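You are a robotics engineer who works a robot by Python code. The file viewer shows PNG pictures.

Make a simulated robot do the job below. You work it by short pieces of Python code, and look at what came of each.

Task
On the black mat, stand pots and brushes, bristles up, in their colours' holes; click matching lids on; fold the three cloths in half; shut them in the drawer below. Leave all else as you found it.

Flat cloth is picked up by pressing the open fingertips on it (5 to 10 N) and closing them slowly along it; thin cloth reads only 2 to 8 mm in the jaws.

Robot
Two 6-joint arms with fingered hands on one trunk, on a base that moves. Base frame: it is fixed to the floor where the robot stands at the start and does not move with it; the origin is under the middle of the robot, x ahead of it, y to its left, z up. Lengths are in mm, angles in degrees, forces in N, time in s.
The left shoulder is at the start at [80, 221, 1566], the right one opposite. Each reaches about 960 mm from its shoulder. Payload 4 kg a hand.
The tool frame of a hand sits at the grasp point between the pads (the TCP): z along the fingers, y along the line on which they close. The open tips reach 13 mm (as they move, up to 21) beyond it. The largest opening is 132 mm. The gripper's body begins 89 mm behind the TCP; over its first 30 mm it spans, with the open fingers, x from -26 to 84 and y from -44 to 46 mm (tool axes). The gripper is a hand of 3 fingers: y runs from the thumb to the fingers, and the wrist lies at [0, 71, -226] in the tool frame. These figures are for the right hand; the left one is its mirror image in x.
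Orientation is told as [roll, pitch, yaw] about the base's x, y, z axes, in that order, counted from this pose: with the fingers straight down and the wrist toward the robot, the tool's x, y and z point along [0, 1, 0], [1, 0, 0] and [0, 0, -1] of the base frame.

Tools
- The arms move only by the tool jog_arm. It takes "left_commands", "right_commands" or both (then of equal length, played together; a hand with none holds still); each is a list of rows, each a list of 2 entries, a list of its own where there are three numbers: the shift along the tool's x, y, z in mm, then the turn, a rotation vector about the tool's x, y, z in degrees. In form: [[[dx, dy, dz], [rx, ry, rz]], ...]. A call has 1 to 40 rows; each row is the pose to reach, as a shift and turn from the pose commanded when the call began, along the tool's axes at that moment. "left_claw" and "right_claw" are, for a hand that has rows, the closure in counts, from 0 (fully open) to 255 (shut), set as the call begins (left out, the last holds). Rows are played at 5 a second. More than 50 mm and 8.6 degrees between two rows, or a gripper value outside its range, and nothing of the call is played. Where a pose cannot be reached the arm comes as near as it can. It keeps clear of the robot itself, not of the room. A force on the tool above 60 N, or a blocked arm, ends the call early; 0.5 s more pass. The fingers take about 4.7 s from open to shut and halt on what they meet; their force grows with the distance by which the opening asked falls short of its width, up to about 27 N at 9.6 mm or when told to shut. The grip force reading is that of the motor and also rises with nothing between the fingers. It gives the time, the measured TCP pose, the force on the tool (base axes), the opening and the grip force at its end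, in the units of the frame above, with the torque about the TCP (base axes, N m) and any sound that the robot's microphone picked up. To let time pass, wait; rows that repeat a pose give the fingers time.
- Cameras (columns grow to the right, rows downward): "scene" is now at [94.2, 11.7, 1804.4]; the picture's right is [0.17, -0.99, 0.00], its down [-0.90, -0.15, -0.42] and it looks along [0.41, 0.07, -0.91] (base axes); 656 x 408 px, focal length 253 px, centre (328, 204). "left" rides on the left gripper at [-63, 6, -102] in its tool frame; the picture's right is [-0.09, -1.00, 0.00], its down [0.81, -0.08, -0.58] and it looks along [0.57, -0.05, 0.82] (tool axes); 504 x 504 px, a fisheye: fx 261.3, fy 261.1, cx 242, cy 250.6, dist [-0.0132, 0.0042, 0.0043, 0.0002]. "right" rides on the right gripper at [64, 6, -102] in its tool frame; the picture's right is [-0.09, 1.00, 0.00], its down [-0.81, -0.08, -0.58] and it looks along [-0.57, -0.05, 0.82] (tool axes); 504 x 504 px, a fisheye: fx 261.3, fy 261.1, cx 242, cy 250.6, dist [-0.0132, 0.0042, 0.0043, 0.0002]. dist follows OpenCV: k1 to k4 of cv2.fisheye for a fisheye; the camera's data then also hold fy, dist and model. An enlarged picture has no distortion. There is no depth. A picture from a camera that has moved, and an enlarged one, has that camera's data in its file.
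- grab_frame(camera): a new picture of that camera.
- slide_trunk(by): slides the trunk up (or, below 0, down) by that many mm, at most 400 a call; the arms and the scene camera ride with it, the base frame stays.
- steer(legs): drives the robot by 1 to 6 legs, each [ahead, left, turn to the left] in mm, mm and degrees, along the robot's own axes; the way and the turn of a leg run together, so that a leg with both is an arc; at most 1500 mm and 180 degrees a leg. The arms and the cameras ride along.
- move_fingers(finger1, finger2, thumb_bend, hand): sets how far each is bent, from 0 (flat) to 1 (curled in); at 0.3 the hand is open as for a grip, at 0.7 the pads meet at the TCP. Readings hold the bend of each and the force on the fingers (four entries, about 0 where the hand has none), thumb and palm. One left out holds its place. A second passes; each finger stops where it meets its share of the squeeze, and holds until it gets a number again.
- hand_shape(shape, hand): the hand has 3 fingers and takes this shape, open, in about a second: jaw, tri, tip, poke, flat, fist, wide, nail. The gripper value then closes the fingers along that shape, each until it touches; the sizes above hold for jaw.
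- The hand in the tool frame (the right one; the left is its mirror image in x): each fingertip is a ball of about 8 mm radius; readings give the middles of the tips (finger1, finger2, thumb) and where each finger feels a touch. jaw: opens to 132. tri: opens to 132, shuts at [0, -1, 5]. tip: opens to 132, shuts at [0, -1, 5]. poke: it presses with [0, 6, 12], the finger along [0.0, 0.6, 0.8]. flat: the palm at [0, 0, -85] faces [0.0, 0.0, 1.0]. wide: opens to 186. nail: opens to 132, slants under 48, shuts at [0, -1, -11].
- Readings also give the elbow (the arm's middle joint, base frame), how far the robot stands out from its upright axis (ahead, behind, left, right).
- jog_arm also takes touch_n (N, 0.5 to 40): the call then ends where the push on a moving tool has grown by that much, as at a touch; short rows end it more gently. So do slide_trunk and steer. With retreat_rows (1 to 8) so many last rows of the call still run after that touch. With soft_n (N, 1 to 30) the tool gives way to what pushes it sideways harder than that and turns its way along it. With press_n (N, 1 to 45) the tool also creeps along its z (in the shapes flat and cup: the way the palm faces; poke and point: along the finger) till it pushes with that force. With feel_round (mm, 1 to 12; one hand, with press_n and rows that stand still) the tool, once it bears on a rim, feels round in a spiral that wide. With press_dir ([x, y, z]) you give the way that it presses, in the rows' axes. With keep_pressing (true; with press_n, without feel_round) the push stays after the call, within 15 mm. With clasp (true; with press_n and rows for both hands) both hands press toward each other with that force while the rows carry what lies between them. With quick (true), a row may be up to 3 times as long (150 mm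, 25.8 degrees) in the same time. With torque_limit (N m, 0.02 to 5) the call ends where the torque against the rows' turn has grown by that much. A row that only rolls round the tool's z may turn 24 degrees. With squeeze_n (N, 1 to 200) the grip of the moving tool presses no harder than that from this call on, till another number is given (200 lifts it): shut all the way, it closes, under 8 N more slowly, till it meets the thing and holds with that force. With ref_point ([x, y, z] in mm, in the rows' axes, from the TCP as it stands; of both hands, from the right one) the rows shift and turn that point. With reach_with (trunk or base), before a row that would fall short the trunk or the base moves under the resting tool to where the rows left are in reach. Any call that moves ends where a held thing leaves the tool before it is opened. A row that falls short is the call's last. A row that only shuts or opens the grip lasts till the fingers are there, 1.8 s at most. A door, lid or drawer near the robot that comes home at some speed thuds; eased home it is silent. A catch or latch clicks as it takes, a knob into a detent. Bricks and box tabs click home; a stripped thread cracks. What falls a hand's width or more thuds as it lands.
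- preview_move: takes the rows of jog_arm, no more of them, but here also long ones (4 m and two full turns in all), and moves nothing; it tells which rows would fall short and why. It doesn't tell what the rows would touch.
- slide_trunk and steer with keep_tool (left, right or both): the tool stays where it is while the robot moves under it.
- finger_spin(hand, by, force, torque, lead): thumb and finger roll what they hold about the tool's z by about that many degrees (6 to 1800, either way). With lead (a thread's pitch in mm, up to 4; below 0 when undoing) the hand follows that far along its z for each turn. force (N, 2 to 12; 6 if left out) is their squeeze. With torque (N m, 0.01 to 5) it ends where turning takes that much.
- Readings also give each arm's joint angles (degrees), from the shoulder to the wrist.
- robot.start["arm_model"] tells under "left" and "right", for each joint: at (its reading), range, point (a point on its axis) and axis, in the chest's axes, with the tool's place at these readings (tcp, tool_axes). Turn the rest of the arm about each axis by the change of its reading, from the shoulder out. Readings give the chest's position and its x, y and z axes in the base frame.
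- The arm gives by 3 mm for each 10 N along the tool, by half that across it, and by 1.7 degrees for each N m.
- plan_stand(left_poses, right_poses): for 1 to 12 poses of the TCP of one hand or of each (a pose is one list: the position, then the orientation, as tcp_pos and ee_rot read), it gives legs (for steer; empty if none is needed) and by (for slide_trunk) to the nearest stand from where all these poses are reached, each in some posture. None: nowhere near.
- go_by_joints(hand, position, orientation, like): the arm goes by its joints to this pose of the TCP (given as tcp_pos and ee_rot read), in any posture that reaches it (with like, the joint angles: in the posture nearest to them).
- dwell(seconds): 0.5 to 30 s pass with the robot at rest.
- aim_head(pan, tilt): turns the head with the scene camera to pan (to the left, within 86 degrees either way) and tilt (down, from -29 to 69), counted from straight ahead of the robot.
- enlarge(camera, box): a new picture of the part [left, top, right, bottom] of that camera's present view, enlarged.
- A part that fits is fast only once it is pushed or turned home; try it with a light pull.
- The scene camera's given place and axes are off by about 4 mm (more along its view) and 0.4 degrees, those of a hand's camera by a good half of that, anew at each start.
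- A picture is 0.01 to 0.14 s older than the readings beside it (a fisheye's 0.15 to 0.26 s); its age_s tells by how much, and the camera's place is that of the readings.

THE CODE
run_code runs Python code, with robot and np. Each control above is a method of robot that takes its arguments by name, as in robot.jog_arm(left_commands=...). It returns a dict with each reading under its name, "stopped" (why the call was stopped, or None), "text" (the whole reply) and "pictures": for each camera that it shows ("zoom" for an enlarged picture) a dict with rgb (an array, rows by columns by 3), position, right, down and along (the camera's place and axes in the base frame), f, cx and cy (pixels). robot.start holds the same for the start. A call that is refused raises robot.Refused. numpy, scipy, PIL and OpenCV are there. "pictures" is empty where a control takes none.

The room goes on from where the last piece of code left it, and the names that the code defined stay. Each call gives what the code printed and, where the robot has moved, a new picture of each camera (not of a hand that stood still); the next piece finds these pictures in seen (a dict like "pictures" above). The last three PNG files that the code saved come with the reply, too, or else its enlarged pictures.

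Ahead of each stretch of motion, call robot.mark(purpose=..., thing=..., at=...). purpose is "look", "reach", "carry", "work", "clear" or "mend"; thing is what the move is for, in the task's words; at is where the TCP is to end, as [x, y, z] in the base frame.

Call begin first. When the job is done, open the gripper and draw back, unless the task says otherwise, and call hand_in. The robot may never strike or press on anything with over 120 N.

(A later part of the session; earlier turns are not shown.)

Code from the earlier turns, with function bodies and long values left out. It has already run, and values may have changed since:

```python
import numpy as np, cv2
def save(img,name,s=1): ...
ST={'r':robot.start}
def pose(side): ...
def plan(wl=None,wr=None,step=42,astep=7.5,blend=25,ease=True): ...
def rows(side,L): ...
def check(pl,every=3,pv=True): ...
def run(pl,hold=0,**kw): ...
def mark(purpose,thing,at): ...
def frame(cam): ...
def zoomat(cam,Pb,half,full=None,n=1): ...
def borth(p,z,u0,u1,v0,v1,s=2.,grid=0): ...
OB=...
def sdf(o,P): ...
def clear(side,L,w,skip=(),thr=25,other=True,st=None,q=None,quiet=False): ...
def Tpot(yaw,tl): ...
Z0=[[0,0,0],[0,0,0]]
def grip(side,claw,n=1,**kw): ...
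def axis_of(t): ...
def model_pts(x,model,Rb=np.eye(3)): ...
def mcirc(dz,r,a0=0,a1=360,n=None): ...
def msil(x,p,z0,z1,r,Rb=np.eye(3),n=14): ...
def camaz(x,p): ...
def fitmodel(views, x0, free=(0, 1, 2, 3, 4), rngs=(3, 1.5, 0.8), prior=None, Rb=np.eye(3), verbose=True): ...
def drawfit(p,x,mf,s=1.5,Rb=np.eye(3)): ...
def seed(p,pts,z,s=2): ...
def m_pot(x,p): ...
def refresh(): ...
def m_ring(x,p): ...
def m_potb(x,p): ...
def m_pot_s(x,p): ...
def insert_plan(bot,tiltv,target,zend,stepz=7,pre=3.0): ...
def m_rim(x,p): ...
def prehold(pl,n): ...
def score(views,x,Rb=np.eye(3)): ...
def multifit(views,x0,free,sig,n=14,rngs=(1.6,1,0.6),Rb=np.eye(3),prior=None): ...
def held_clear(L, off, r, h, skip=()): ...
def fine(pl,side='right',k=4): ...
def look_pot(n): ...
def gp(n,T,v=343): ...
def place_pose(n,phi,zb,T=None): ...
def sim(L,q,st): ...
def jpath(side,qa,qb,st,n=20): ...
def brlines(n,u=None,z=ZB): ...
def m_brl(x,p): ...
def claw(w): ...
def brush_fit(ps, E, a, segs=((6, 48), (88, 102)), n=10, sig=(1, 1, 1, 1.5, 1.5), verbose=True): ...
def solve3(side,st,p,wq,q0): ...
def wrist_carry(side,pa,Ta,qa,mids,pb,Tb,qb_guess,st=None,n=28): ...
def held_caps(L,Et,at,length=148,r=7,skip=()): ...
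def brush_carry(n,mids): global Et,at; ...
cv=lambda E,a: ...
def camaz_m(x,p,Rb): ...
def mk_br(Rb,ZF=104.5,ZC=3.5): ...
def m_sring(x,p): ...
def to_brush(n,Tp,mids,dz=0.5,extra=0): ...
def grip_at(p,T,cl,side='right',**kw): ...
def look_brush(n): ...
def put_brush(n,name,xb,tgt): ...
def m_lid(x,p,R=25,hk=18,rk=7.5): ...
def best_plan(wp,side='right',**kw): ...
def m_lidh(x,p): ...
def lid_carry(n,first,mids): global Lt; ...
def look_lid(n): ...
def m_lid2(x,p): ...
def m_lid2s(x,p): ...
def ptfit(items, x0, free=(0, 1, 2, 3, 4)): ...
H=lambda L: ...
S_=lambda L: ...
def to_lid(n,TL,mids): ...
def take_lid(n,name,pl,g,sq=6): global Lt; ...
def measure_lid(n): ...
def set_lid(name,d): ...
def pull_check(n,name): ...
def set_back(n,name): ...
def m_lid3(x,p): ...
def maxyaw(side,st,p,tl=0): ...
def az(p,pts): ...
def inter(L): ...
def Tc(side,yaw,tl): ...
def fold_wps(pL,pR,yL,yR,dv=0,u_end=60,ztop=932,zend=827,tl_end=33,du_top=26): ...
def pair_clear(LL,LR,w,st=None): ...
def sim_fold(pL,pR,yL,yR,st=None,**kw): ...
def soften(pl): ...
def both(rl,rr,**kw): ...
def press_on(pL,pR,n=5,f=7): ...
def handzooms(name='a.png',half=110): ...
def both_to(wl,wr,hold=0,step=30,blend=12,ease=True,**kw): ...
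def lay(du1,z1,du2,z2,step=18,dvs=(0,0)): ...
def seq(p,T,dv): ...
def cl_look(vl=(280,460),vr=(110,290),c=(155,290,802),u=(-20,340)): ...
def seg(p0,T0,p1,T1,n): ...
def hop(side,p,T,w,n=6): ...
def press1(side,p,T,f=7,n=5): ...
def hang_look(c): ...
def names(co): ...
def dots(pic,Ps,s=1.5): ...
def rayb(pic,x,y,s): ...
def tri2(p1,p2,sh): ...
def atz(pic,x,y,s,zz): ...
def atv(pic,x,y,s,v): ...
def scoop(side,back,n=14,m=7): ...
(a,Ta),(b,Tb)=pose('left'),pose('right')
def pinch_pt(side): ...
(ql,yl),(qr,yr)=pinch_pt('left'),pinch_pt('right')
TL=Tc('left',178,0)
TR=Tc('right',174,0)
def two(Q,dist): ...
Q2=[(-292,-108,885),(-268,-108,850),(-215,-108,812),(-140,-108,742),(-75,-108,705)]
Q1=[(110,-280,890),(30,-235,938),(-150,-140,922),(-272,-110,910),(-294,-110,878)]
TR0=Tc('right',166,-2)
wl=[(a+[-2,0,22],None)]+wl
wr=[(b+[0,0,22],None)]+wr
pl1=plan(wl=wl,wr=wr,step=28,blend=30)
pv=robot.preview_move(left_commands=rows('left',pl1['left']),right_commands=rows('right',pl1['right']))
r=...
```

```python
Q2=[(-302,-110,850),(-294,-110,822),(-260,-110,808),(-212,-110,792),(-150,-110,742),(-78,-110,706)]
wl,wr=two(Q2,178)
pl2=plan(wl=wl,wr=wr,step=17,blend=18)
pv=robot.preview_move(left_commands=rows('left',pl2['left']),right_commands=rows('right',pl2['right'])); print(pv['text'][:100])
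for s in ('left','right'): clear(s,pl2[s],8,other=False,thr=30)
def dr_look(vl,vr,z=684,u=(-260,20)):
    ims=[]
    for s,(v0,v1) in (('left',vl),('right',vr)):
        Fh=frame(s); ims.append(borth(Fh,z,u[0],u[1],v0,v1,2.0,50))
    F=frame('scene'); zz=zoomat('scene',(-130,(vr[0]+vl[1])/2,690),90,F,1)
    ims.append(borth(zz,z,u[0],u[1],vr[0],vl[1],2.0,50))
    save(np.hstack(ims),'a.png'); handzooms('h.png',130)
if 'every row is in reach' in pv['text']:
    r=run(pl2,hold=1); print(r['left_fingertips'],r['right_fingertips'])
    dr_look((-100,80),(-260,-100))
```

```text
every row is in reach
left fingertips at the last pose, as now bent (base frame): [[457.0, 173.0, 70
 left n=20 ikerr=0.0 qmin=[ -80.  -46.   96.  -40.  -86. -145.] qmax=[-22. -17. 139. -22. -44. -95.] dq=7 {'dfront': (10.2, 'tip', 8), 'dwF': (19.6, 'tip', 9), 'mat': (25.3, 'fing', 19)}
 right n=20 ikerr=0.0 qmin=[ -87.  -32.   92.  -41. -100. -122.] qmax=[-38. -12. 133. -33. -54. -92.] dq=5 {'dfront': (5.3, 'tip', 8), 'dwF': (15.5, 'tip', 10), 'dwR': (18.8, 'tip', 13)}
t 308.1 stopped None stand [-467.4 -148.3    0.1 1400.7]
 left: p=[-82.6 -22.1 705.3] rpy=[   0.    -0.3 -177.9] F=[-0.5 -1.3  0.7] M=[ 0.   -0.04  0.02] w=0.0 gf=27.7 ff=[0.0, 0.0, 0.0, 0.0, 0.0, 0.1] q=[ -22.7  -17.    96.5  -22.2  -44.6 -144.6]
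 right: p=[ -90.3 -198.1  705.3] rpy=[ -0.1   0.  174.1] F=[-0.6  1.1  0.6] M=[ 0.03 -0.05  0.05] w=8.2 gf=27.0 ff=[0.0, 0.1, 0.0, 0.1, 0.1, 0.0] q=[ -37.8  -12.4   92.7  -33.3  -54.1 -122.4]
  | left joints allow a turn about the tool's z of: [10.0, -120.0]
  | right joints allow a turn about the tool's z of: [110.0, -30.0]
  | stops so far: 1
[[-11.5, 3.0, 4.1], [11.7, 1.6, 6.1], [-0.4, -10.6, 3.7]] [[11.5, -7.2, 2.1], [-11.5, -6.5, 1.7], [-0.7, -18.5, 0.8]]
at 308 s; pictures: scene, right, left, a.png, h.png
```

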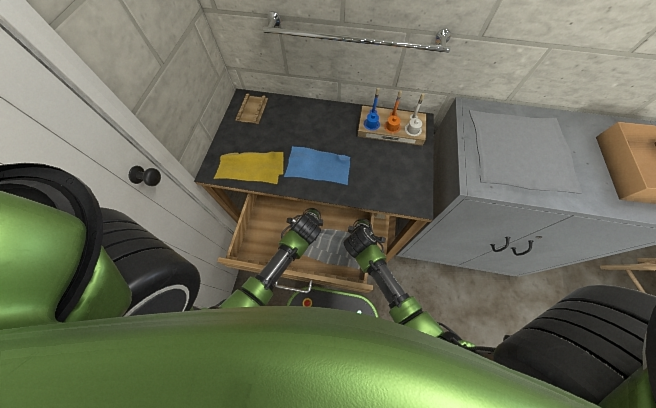

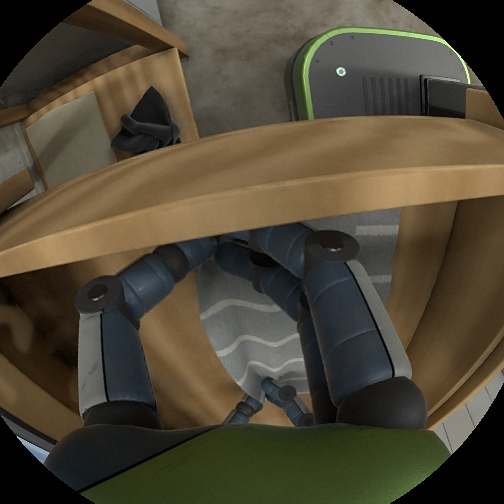

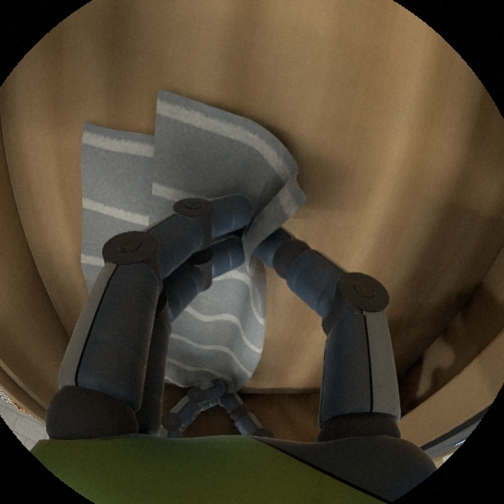

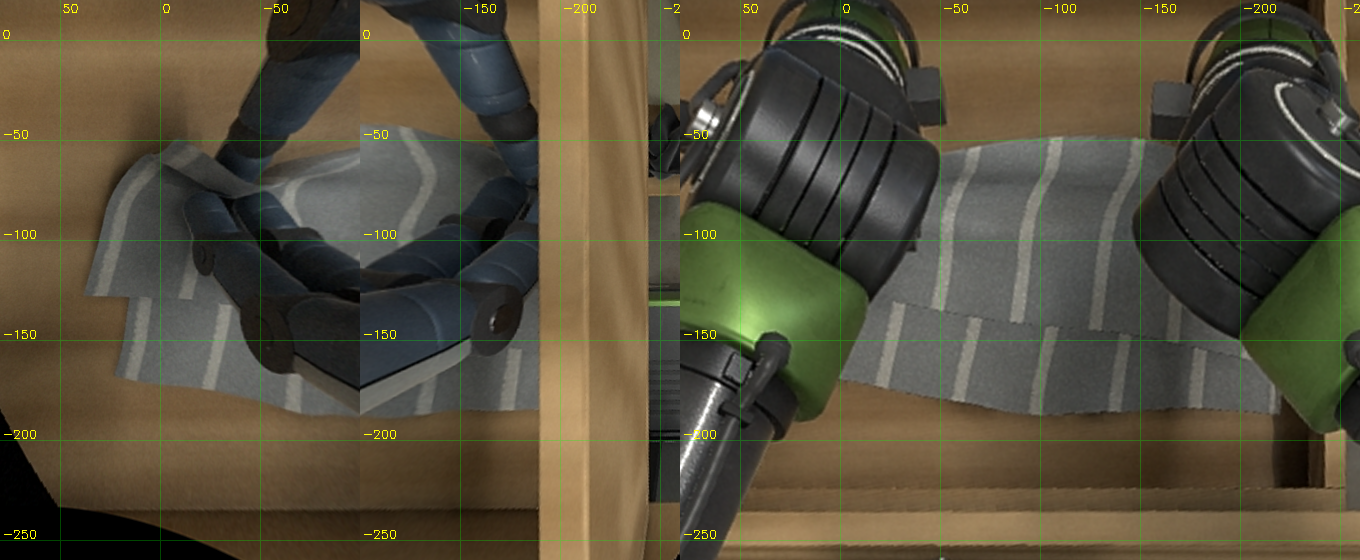

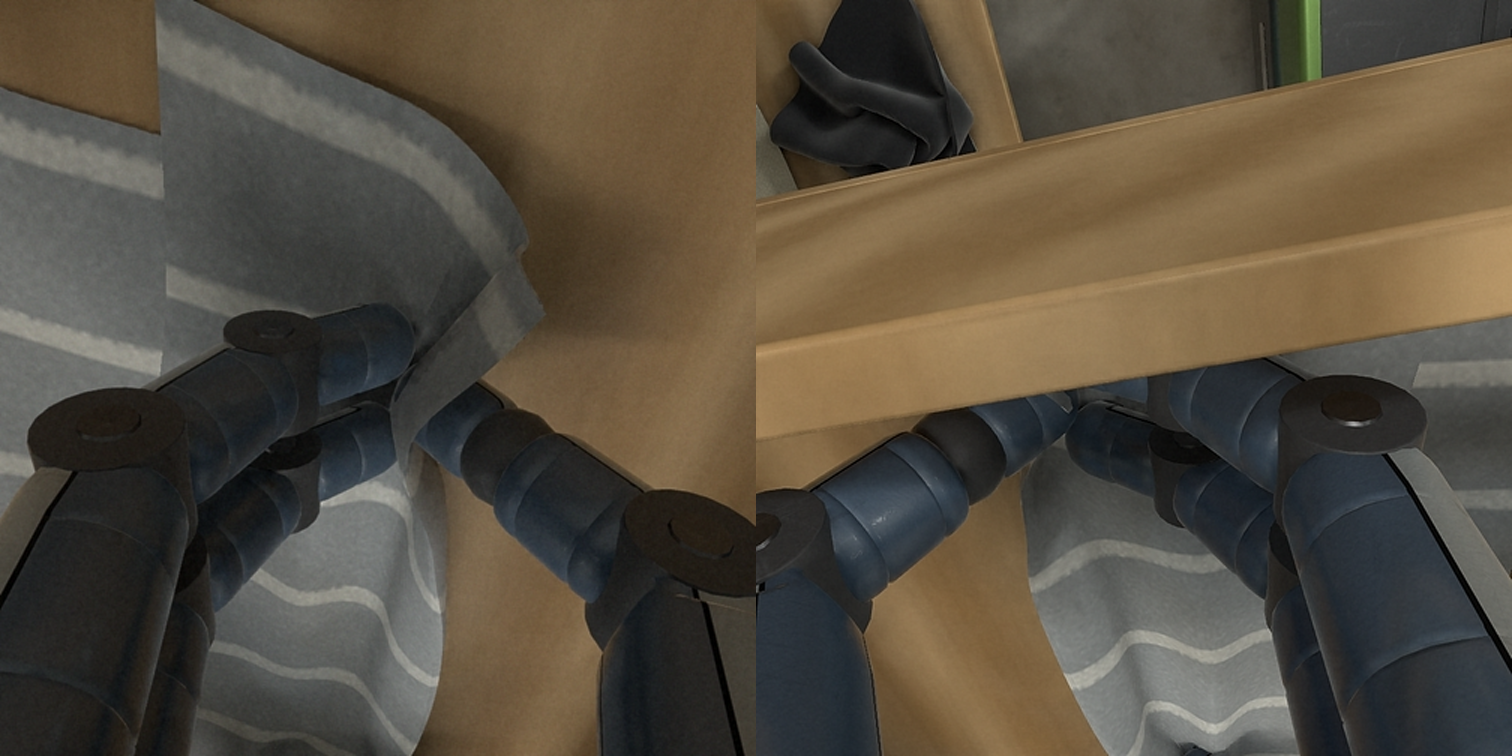

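```python
(a,Ta),(b,Tb)=pose('left'),pose('right')
mark('clear','striped cloth',(a+b)/2+[-20,0,20])
LL=[(a+[d,0,h],Ta) for d,h in ((0,-1),(0,-1),(0,-1),(0,0),(0,6),(-3,17),(-9,22))]
LR=[(b+[d,0,h],Tb) for d,h in ((0,-1),(0,-1),(0,-1),(0,0),(-1,6),(-9,17),(-24,22))]
r=run({'left':LL,'right':LR},hold=1,left_claw=claw(30),right_claw=claw(30))
dr_look((-100,80),(-260,-100))
```

```text
t 310.0 stopped None stand [-467.6 -148.4    0.1 1400.6]
 left: p=[-91.8 -22.  727.3] rpy=[   0.    -0.1 -177.9] F=[ 0.4  0.1 -0.4] M=[-0.01  0.06  0.01] w=30.4 gf=0.1 ff=[0.0, 0.0, 0.0, 0.0, 0.0, 0.0] q=[ -23.6  -19.1  101.9  -21.7  -47.8 -145.1]
 right: p=[-114.2 -198.4  726.8] rpy=[ -0.1   0.1 174.1] F=[0.  0.1 0.4] M=[0.   0.02 0.  ] w=29.7 gf=0.0 ff=[0.0, 0.0, 0.1, 0.1, 0.0, 0.0] q=[ -41.   -16.    99.4  -33.7  -58.3 -121.1]
  | left joints allow a turn about the tool's z of: [10.0, -110.0]
  | right joints allow a turn about the tool's z of: [90.0, -30.0]
  | stops so far: 1
at 310 s; pictures: scene, right, left, a.png, h.png
```

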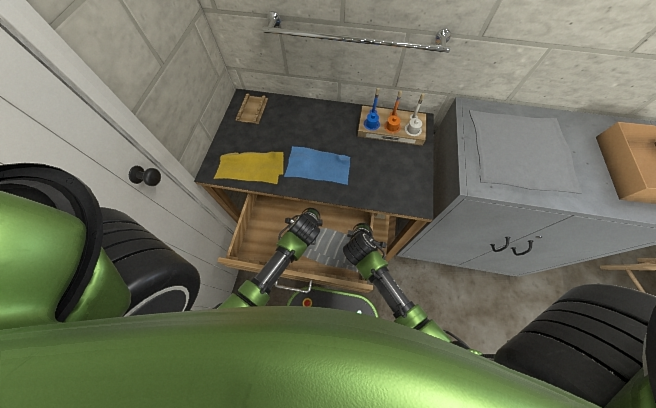

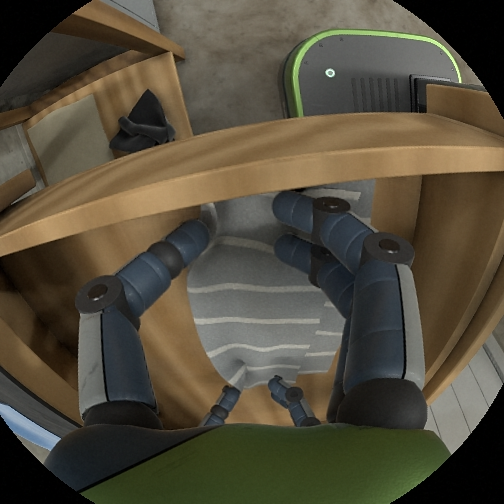

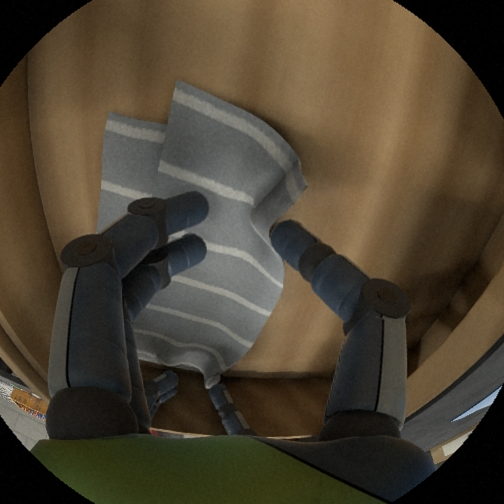

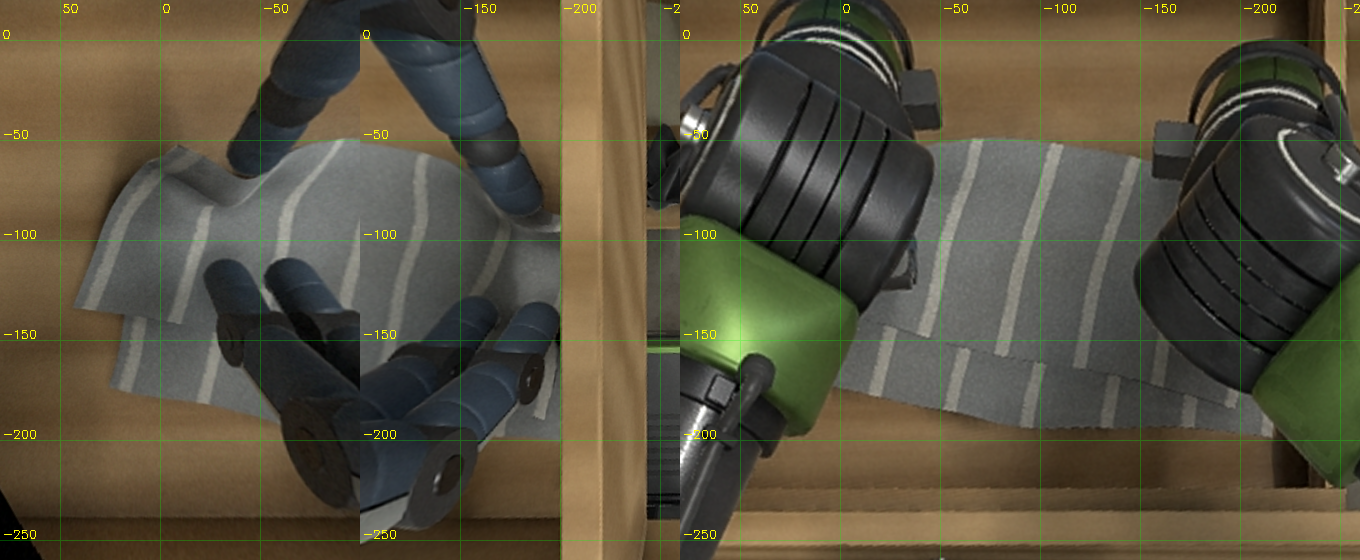

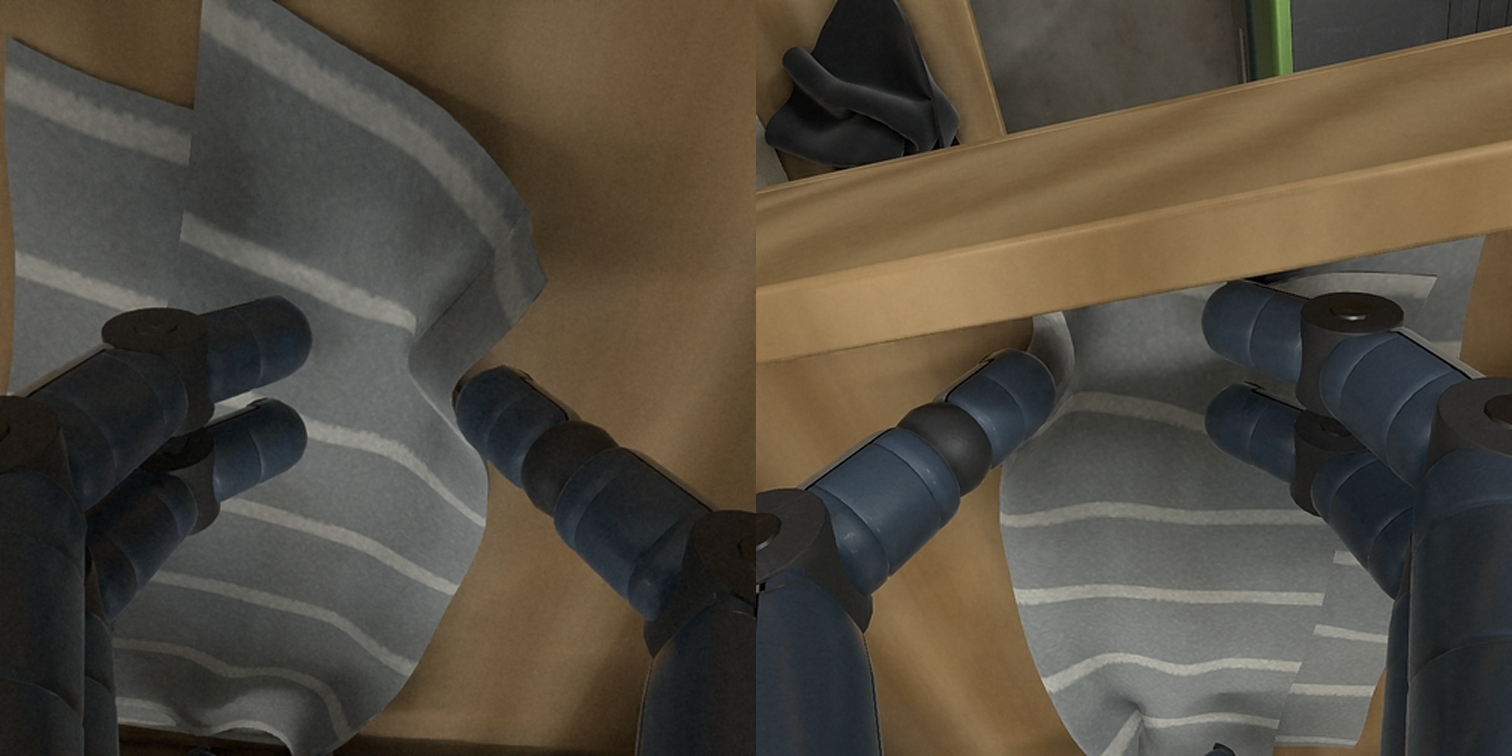

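```python
(a,Ta),(b,Tb)=pose('left'),pose('right')
TR=Tc('right',176,12); TL=Tc('left',178,0)
wr=[(np.array([-108,-197,713.]),Tc('right',175,7)),(np.array([-85,-196,710.]),TR),(np.array([-50,-196,709.5]),TR),(np.array([-48,-196,722.]),TR),(np.array([-62,-194,742.]),TR)]
wl=[(np.array([-95,-21,736.]),TL),(np.array([-110,-19,733.]),TL),(np.array([-113,-18,704.]),TL)]
pr=plan(wr=wr,step=11,blend=6)['right']; pl_=plan(wl=wl,step=8,blend=6)['left']; n=max(len(pr),len(pl_))
pl={'left':pl_+[pl_[-1]]*(n-len(pl_)),'right':pr+[pr[-1]]*(n-len(pr))}
print(n); clear('right',pr,30,other=False,thr=30); clear('left',pl_,16,other=False,thr=30); pair_clear(pl['left'],pl['right'],30)
mark('work','striped cloth',np.array([-113,-18,700.]))
r=run(pl,left_claw=claw(15))
dr_look((-100,80),(-260,-100))
```

```text
12
 right n=12 ikerr=0.0 qmin=[ -44.  -17.   90.  -50.  -56. -118.] qmax=[ -38.  -12.   98.  -37.  -46. -108.] dq=6 {'mat': (-3.3, 'fing', 7), 'dwR': (19.3, 'fing', 0)}
 left n=8 ikerr=0.0 qmin=[ -24.  -22.   99.  -24.  -48. -146.] qmax=[ -23.  -19.  104.  -21.  -44. -141.] dq=1 {}
 pair (np.float64(41.7), 'wrist', 'wrist', 11)
t 313.0 stopped None stand [-467.7 -148.2    0.1 1400.6]
 left: p=[-113.2  -18.2  703.9] rpy=[   0.    -0.2 -178.4] F=[ 0.3 -0.2  0.1] M=[0.02 0.06 0.03] w=15.5 gf=0.1 ff=[0.0, 0.0, 0.0, 0.1, 0.0, 0.1] q=[ -24.7  -21.3   99.4  -23.9  -43.8 -141.9]
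 right: p=[ -62.  -193.8  742.3] rpy=[ -0.5  11.6 175.8] F=[ 0.2 -0.1 -0.1] M=[0.02 0.02 0.02] w=29.7 gf=0.1 ff=[0.1, 0.1, 0.0, 0.1, 0.1, 0.0] q=[ -40.5  -14.5   97.6  -45.1  -50.9 -115.7]
  | left joints allow a turn about the tool's z of: [10.0, -120.0]
  | right joints allow a turn about the tool's z of: [120.0, -30.0]
  | stops so far: 1
at 313 s; pictures: scene, right, left, a.png, h.png
```

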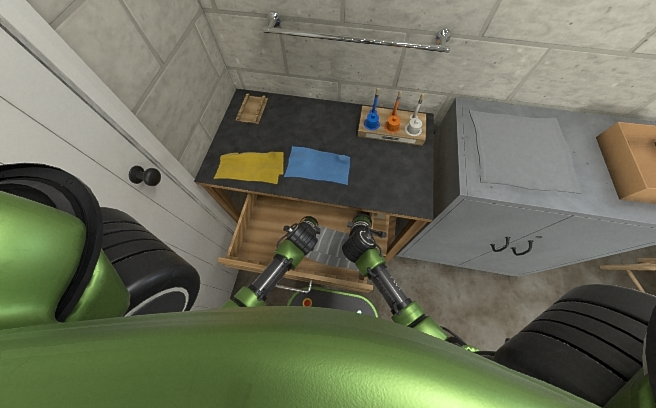

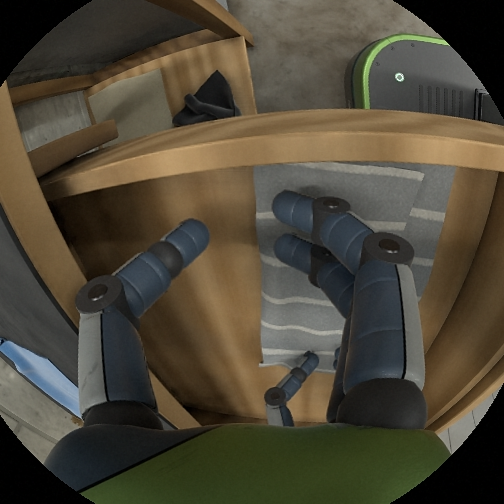

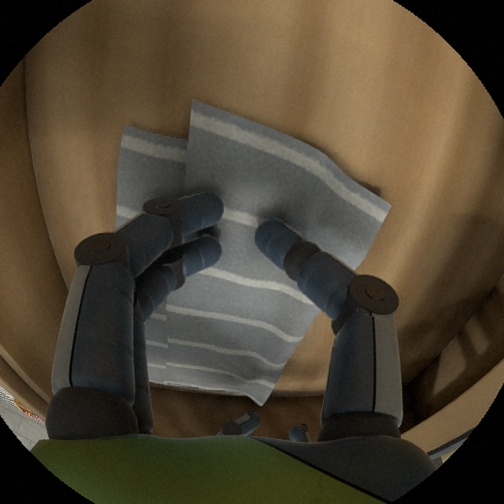

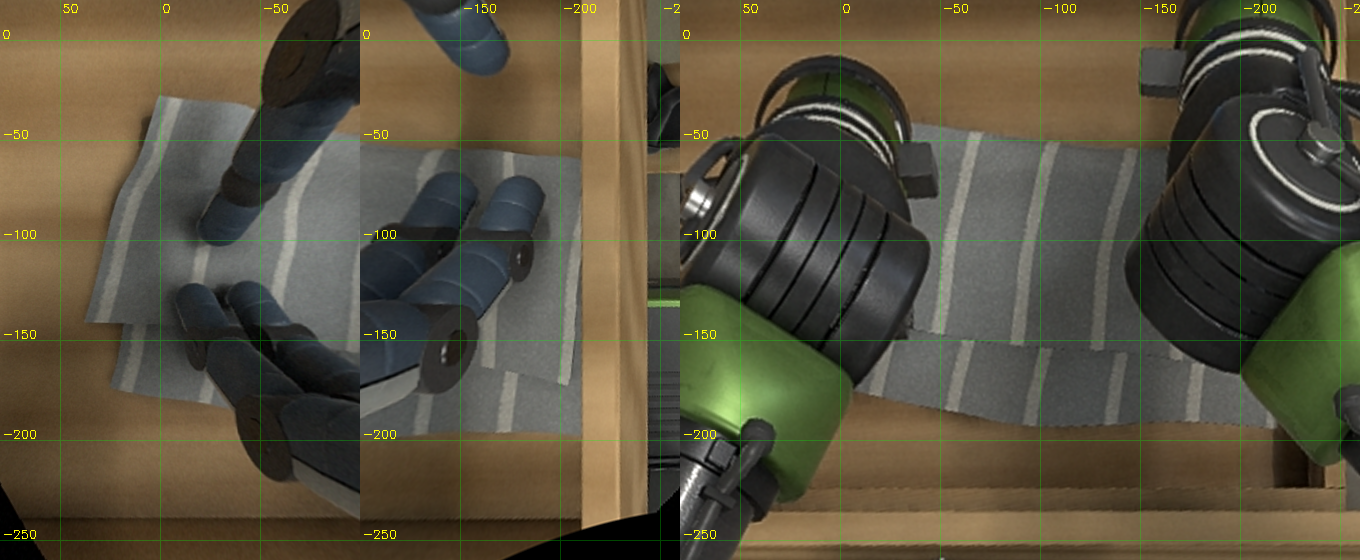

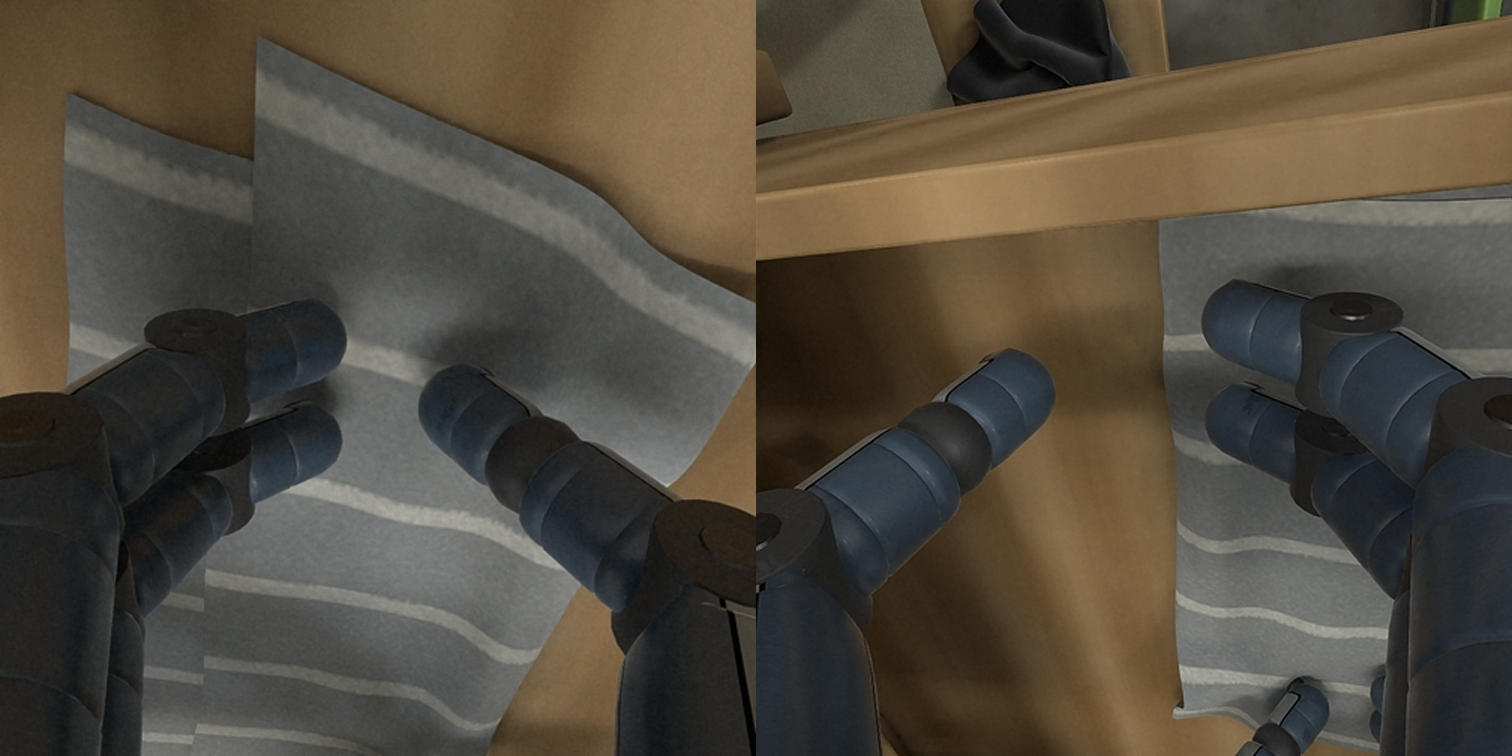

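```python
TR=Tc('right',176,0)
pl=soften(plan(wr=[(np.array([-120,-184,730.]),TR),(np.array([-134,-180,718.]),TR),(np.array([-134,-180,703.]),TR)],step=18,blend=10))
clear('right',pl['right'],24,other=False,thr=30); pair_clear([pose('left')]*len(pl['right']),pl['right'],20)
r=run(pl,right_claw=claw(15))
r=both([Z0]*6,[Z0]*6,press_n=3); 
```

```text
right n=8 ikerr=0.0 qmin=[ -46.  -15.   94.  -43.  -59. -121.] qmax=[ -41.  -14.   99.  -34.  -52. -116.] dq=3 {'mat': (16.4, 'fing', 0), 'dwR': (23.9, 'fing', 0)}
 pair (np.float64(28.3), 'wrist', 'wrist', 6)
t 315.0 stopped None stand [-467.7 -148.2    0.1 1400.6]
 right: p=[-134.7 -179.9  702.9] rpy=[ -0.1   0.2 176.1] F=[ 0.4 -0.6  1. ] M=[0.08 0.05 0.03] w=14.9 gf=0.1 ff=[0.0, 0.1, 0.1, 0.0, 0.1, 0.1] q=[ -46.6  -15.6   94.9  -36.5  -57.1 -114.9]
  | right joints allow a turn about the tool's z of: [100.0, -30.0]
  | stops so far: 1
t 316.5 stopped None stand [-468.3 -148.4    0.1 1400.7]
 left: p=[-113.4  -18.3  701.8] rpy=[  -0.1   -0.2 -178.4] F=[0.3 0.8 2.6] M=[-0.07  0.17  0.01] w=15.5 gf=0.0 ff=[0.0, 0.0, 0.1, 0.1, 0.0, 0.0] q=[ -24.7  -21.1   98.9  -24.   -43.6 -141.7]
 right: p=[-134.3 -179.9  702.2] rpy=[ -0.1   0.2 176.1] F=[-0.3 -0.6  2.7] M=[ 0.02 -0.01  0.03] w=15.2 gf=0.1 ff=[0.0, 0.0, 0.1, 0.0, 0.0, 0.0] q=[ -46.5  -15.5   94.7  -36.6  -57.  -114.9]
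  | left joints allow a turn about the tool's z of: [10.0, -120.0]
  | right joints allow a turn about the tool's z of: [100.0, -30.0]
  | stops so far: 1
at 316 s; pictures: scene, right
```

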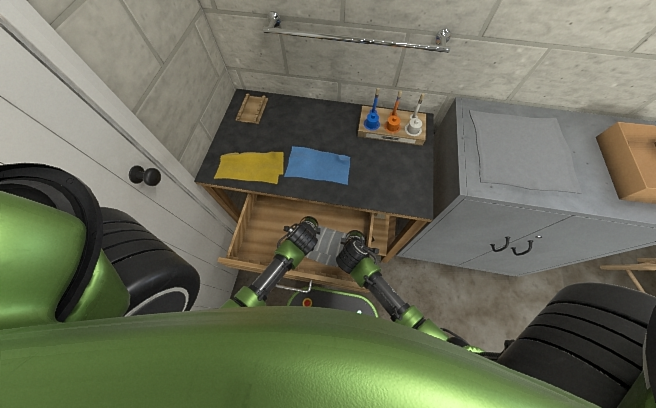

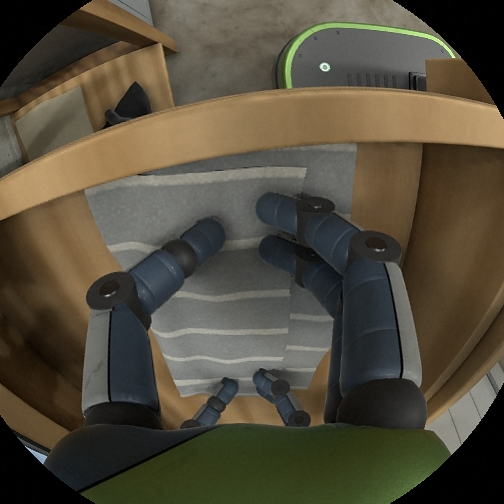

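```python
def slide_rows(side,d,n):
    p0,T0=pose(side); return [[(T0.T@(np.array(d,float)*(i+1)/n)).tolist(),[0,0,0]] for i in range(n)]
mark('work','striped cloth',np.array([-155,-106,702.]))
r=both(slide_rows('left',(-35,-7,0),6),slide_rows('right',(-28,-7,0),6),press_n=3)
dr_look((-100,80),(-260,-100),z=688)
```

```text
t 318.3 stopped None stand [-468.2 -148.2    0.1 1400.7]
 left: p=[-147.   -25.1  702. ] rpy=[  -0.1    0.  -178.5] F=[1.9 0.9 3.2] M=[-0.09  0.08 -0.01] w=14.2 gf=0.0 ff=[0.0, 0.0, 0.1, 0.1, 0.0, 0.0] q=[ -30.6  -25.1  101.5  -28.9  -44.7 -133.2]
 right: p=[-161.8 -187.1  702.1] rpy=[  0.    0.3 176.1] F=[2.  0.1 4.2] M=[0.04 0.12 0.01] w=15.5 gf=0.0 ff=[0.0, 0.0, 0.0, 0.1, 0.0, 0.0] q=[ -50.1  -18.9   97.3  -38.1  -58.4 -110.9]
  | left joints allow a turn about the tool's z of: [20.0, -120.0]
  | right joints allow a turn about the tool's z of: [100.0, -40.0]
  | stops so far: 1
at 319 s; pictures: scene, right, left, a.png, h.png
```

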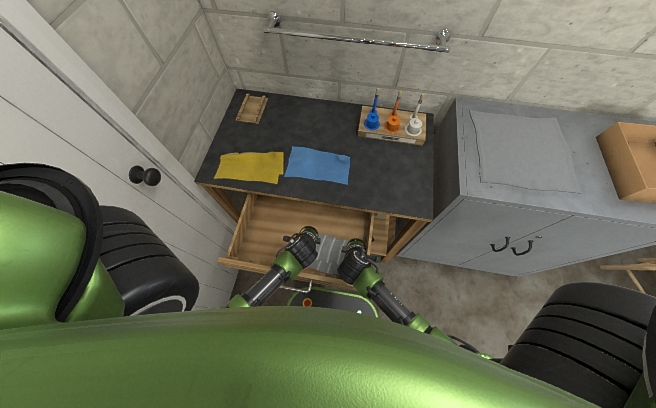

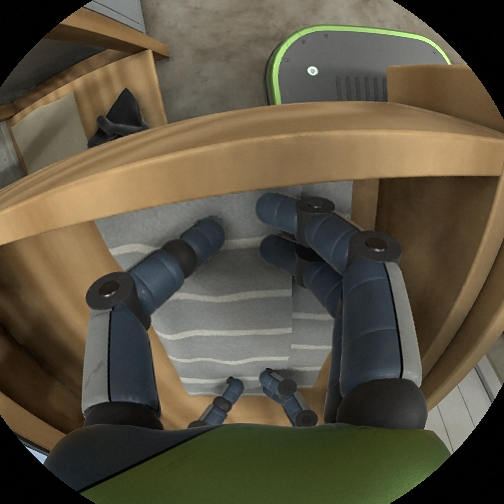

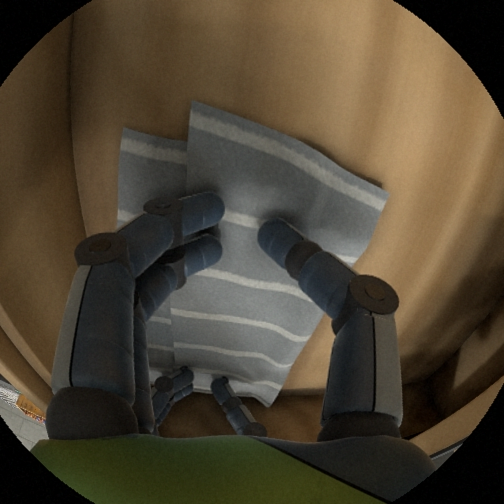

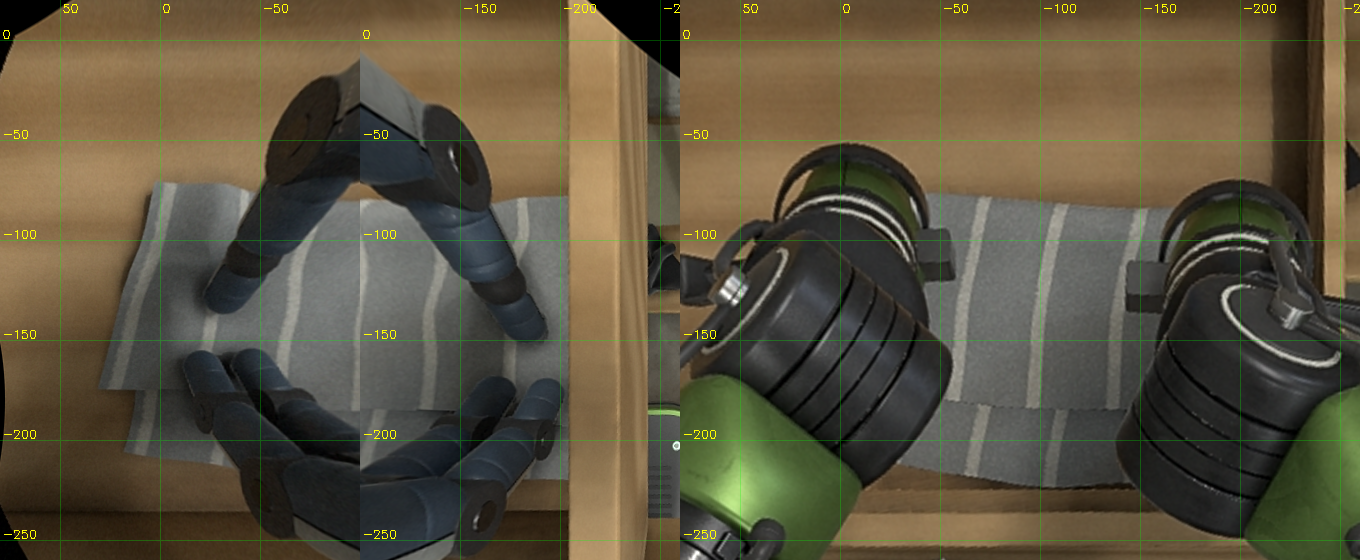

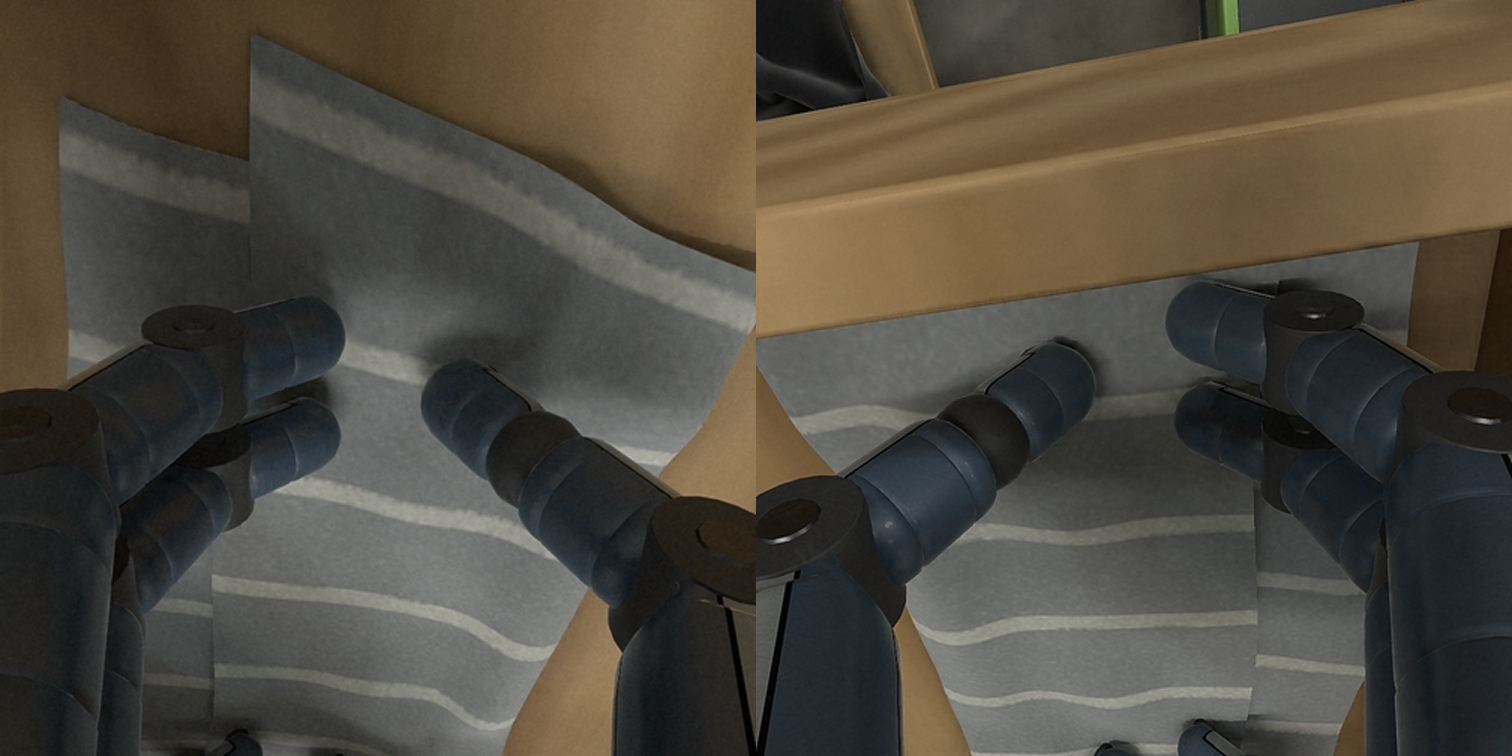

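```python
for k in ('dwF','dwL','dwR'): OB[k]=(OB[k][0],OB[k][1],OB[k][2])
(a,Ta),(b,Tb)=pose('left'),pose('right')
TL=Tc('left',178,-3); TR=Tc('right',176,-3)
pL=np.array([-93,-23,708.]); pR=np.array([-100,-195,708.])
pl=soften(plan(wl=[(a+[2,0,20],Ta),(pL+[-6,0,22],TL),(pL,TL)],wr=[(b+[2,0,20],Tb),(pR+[-6,0,22],TR),(pR,TR)],step=14,blend=10))
for s in ('left','right'): clear(s,pl[s],48,other=False,thr=30)
pair_clear(pl['left'],pl['right'],48); print(len(pl['left']))
```

```text
left n=9 ikerr=0.0 qmin=[ -30.  -25.   97.  -28.  -50. -147.] qmax=[ -22.  -17.  105.  -19.  -45. -135.] dq=3 {'dwF': (22.7, 'fing', 0), 'mat': (27.0, 'fing', 6)}
 right n=9 ikerr=0.0 qmin=[ -50.  -19.   93.  -37.  -60. -128.] qmax=[ -38.  -12.  100.  -29.  -56. -112.] dq=4 {'dwF': (7.8, 'fing', 0), 'dfront': (19.0, 'fing', 0), 'dwR': (21.1, 'fing', 6)}
 pair (np.float64(27.6), 'wrist', 'wrist', 0)
9
at 319 s; pictures: none, as the robot has not moved
```

```python
mark('mend','striped cloth',(pL+pR)/2-[0,0,6])
r=run(pl,hold=1,left_claw=claw(48),right_claw=claw(48))
dr_look((-100,80),(-260,-100),z=690)
```

```text
t 320.9 stopped None stand [-467.5 -148.3    0.1 1400.6]
 left: p=[-94.1 -22.6 706.4] rpy=[  -0.2   -2.9 -177.9] F=[0.6 0.1 0.6] M=[-0.01  0.11  0.02] w=48.8 gf=0.1 ff=[0.0, 0.0, 0.0, 0.0, 0.0, 0.0] q=[ -23.   -17.2   97.4  -20.3  -47.5 -145.9]
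 right: p=[-100.3 -195.4  707.4] rpy=[  0.   -2.9 176.1] F=[-0.4 -0.   0.4] M=[ 0.01 -0.06  0.01] w=48.5 gf=0.0 ff=[0.0, 0.0, 0.0, 0.0, 0.0, 0.0] q=[ -37.6  -12.5   93.7  -29.2  -55.5 -127. ]
  | left joints allow a turn about the tool's z of: [10.0, -120.0]
  | right joints allow a turn about the tool's z of: [100.0, -30.0]
  | stops so far: 1
at 321 s; pictures: scene, right, left, a.png, h.png
```

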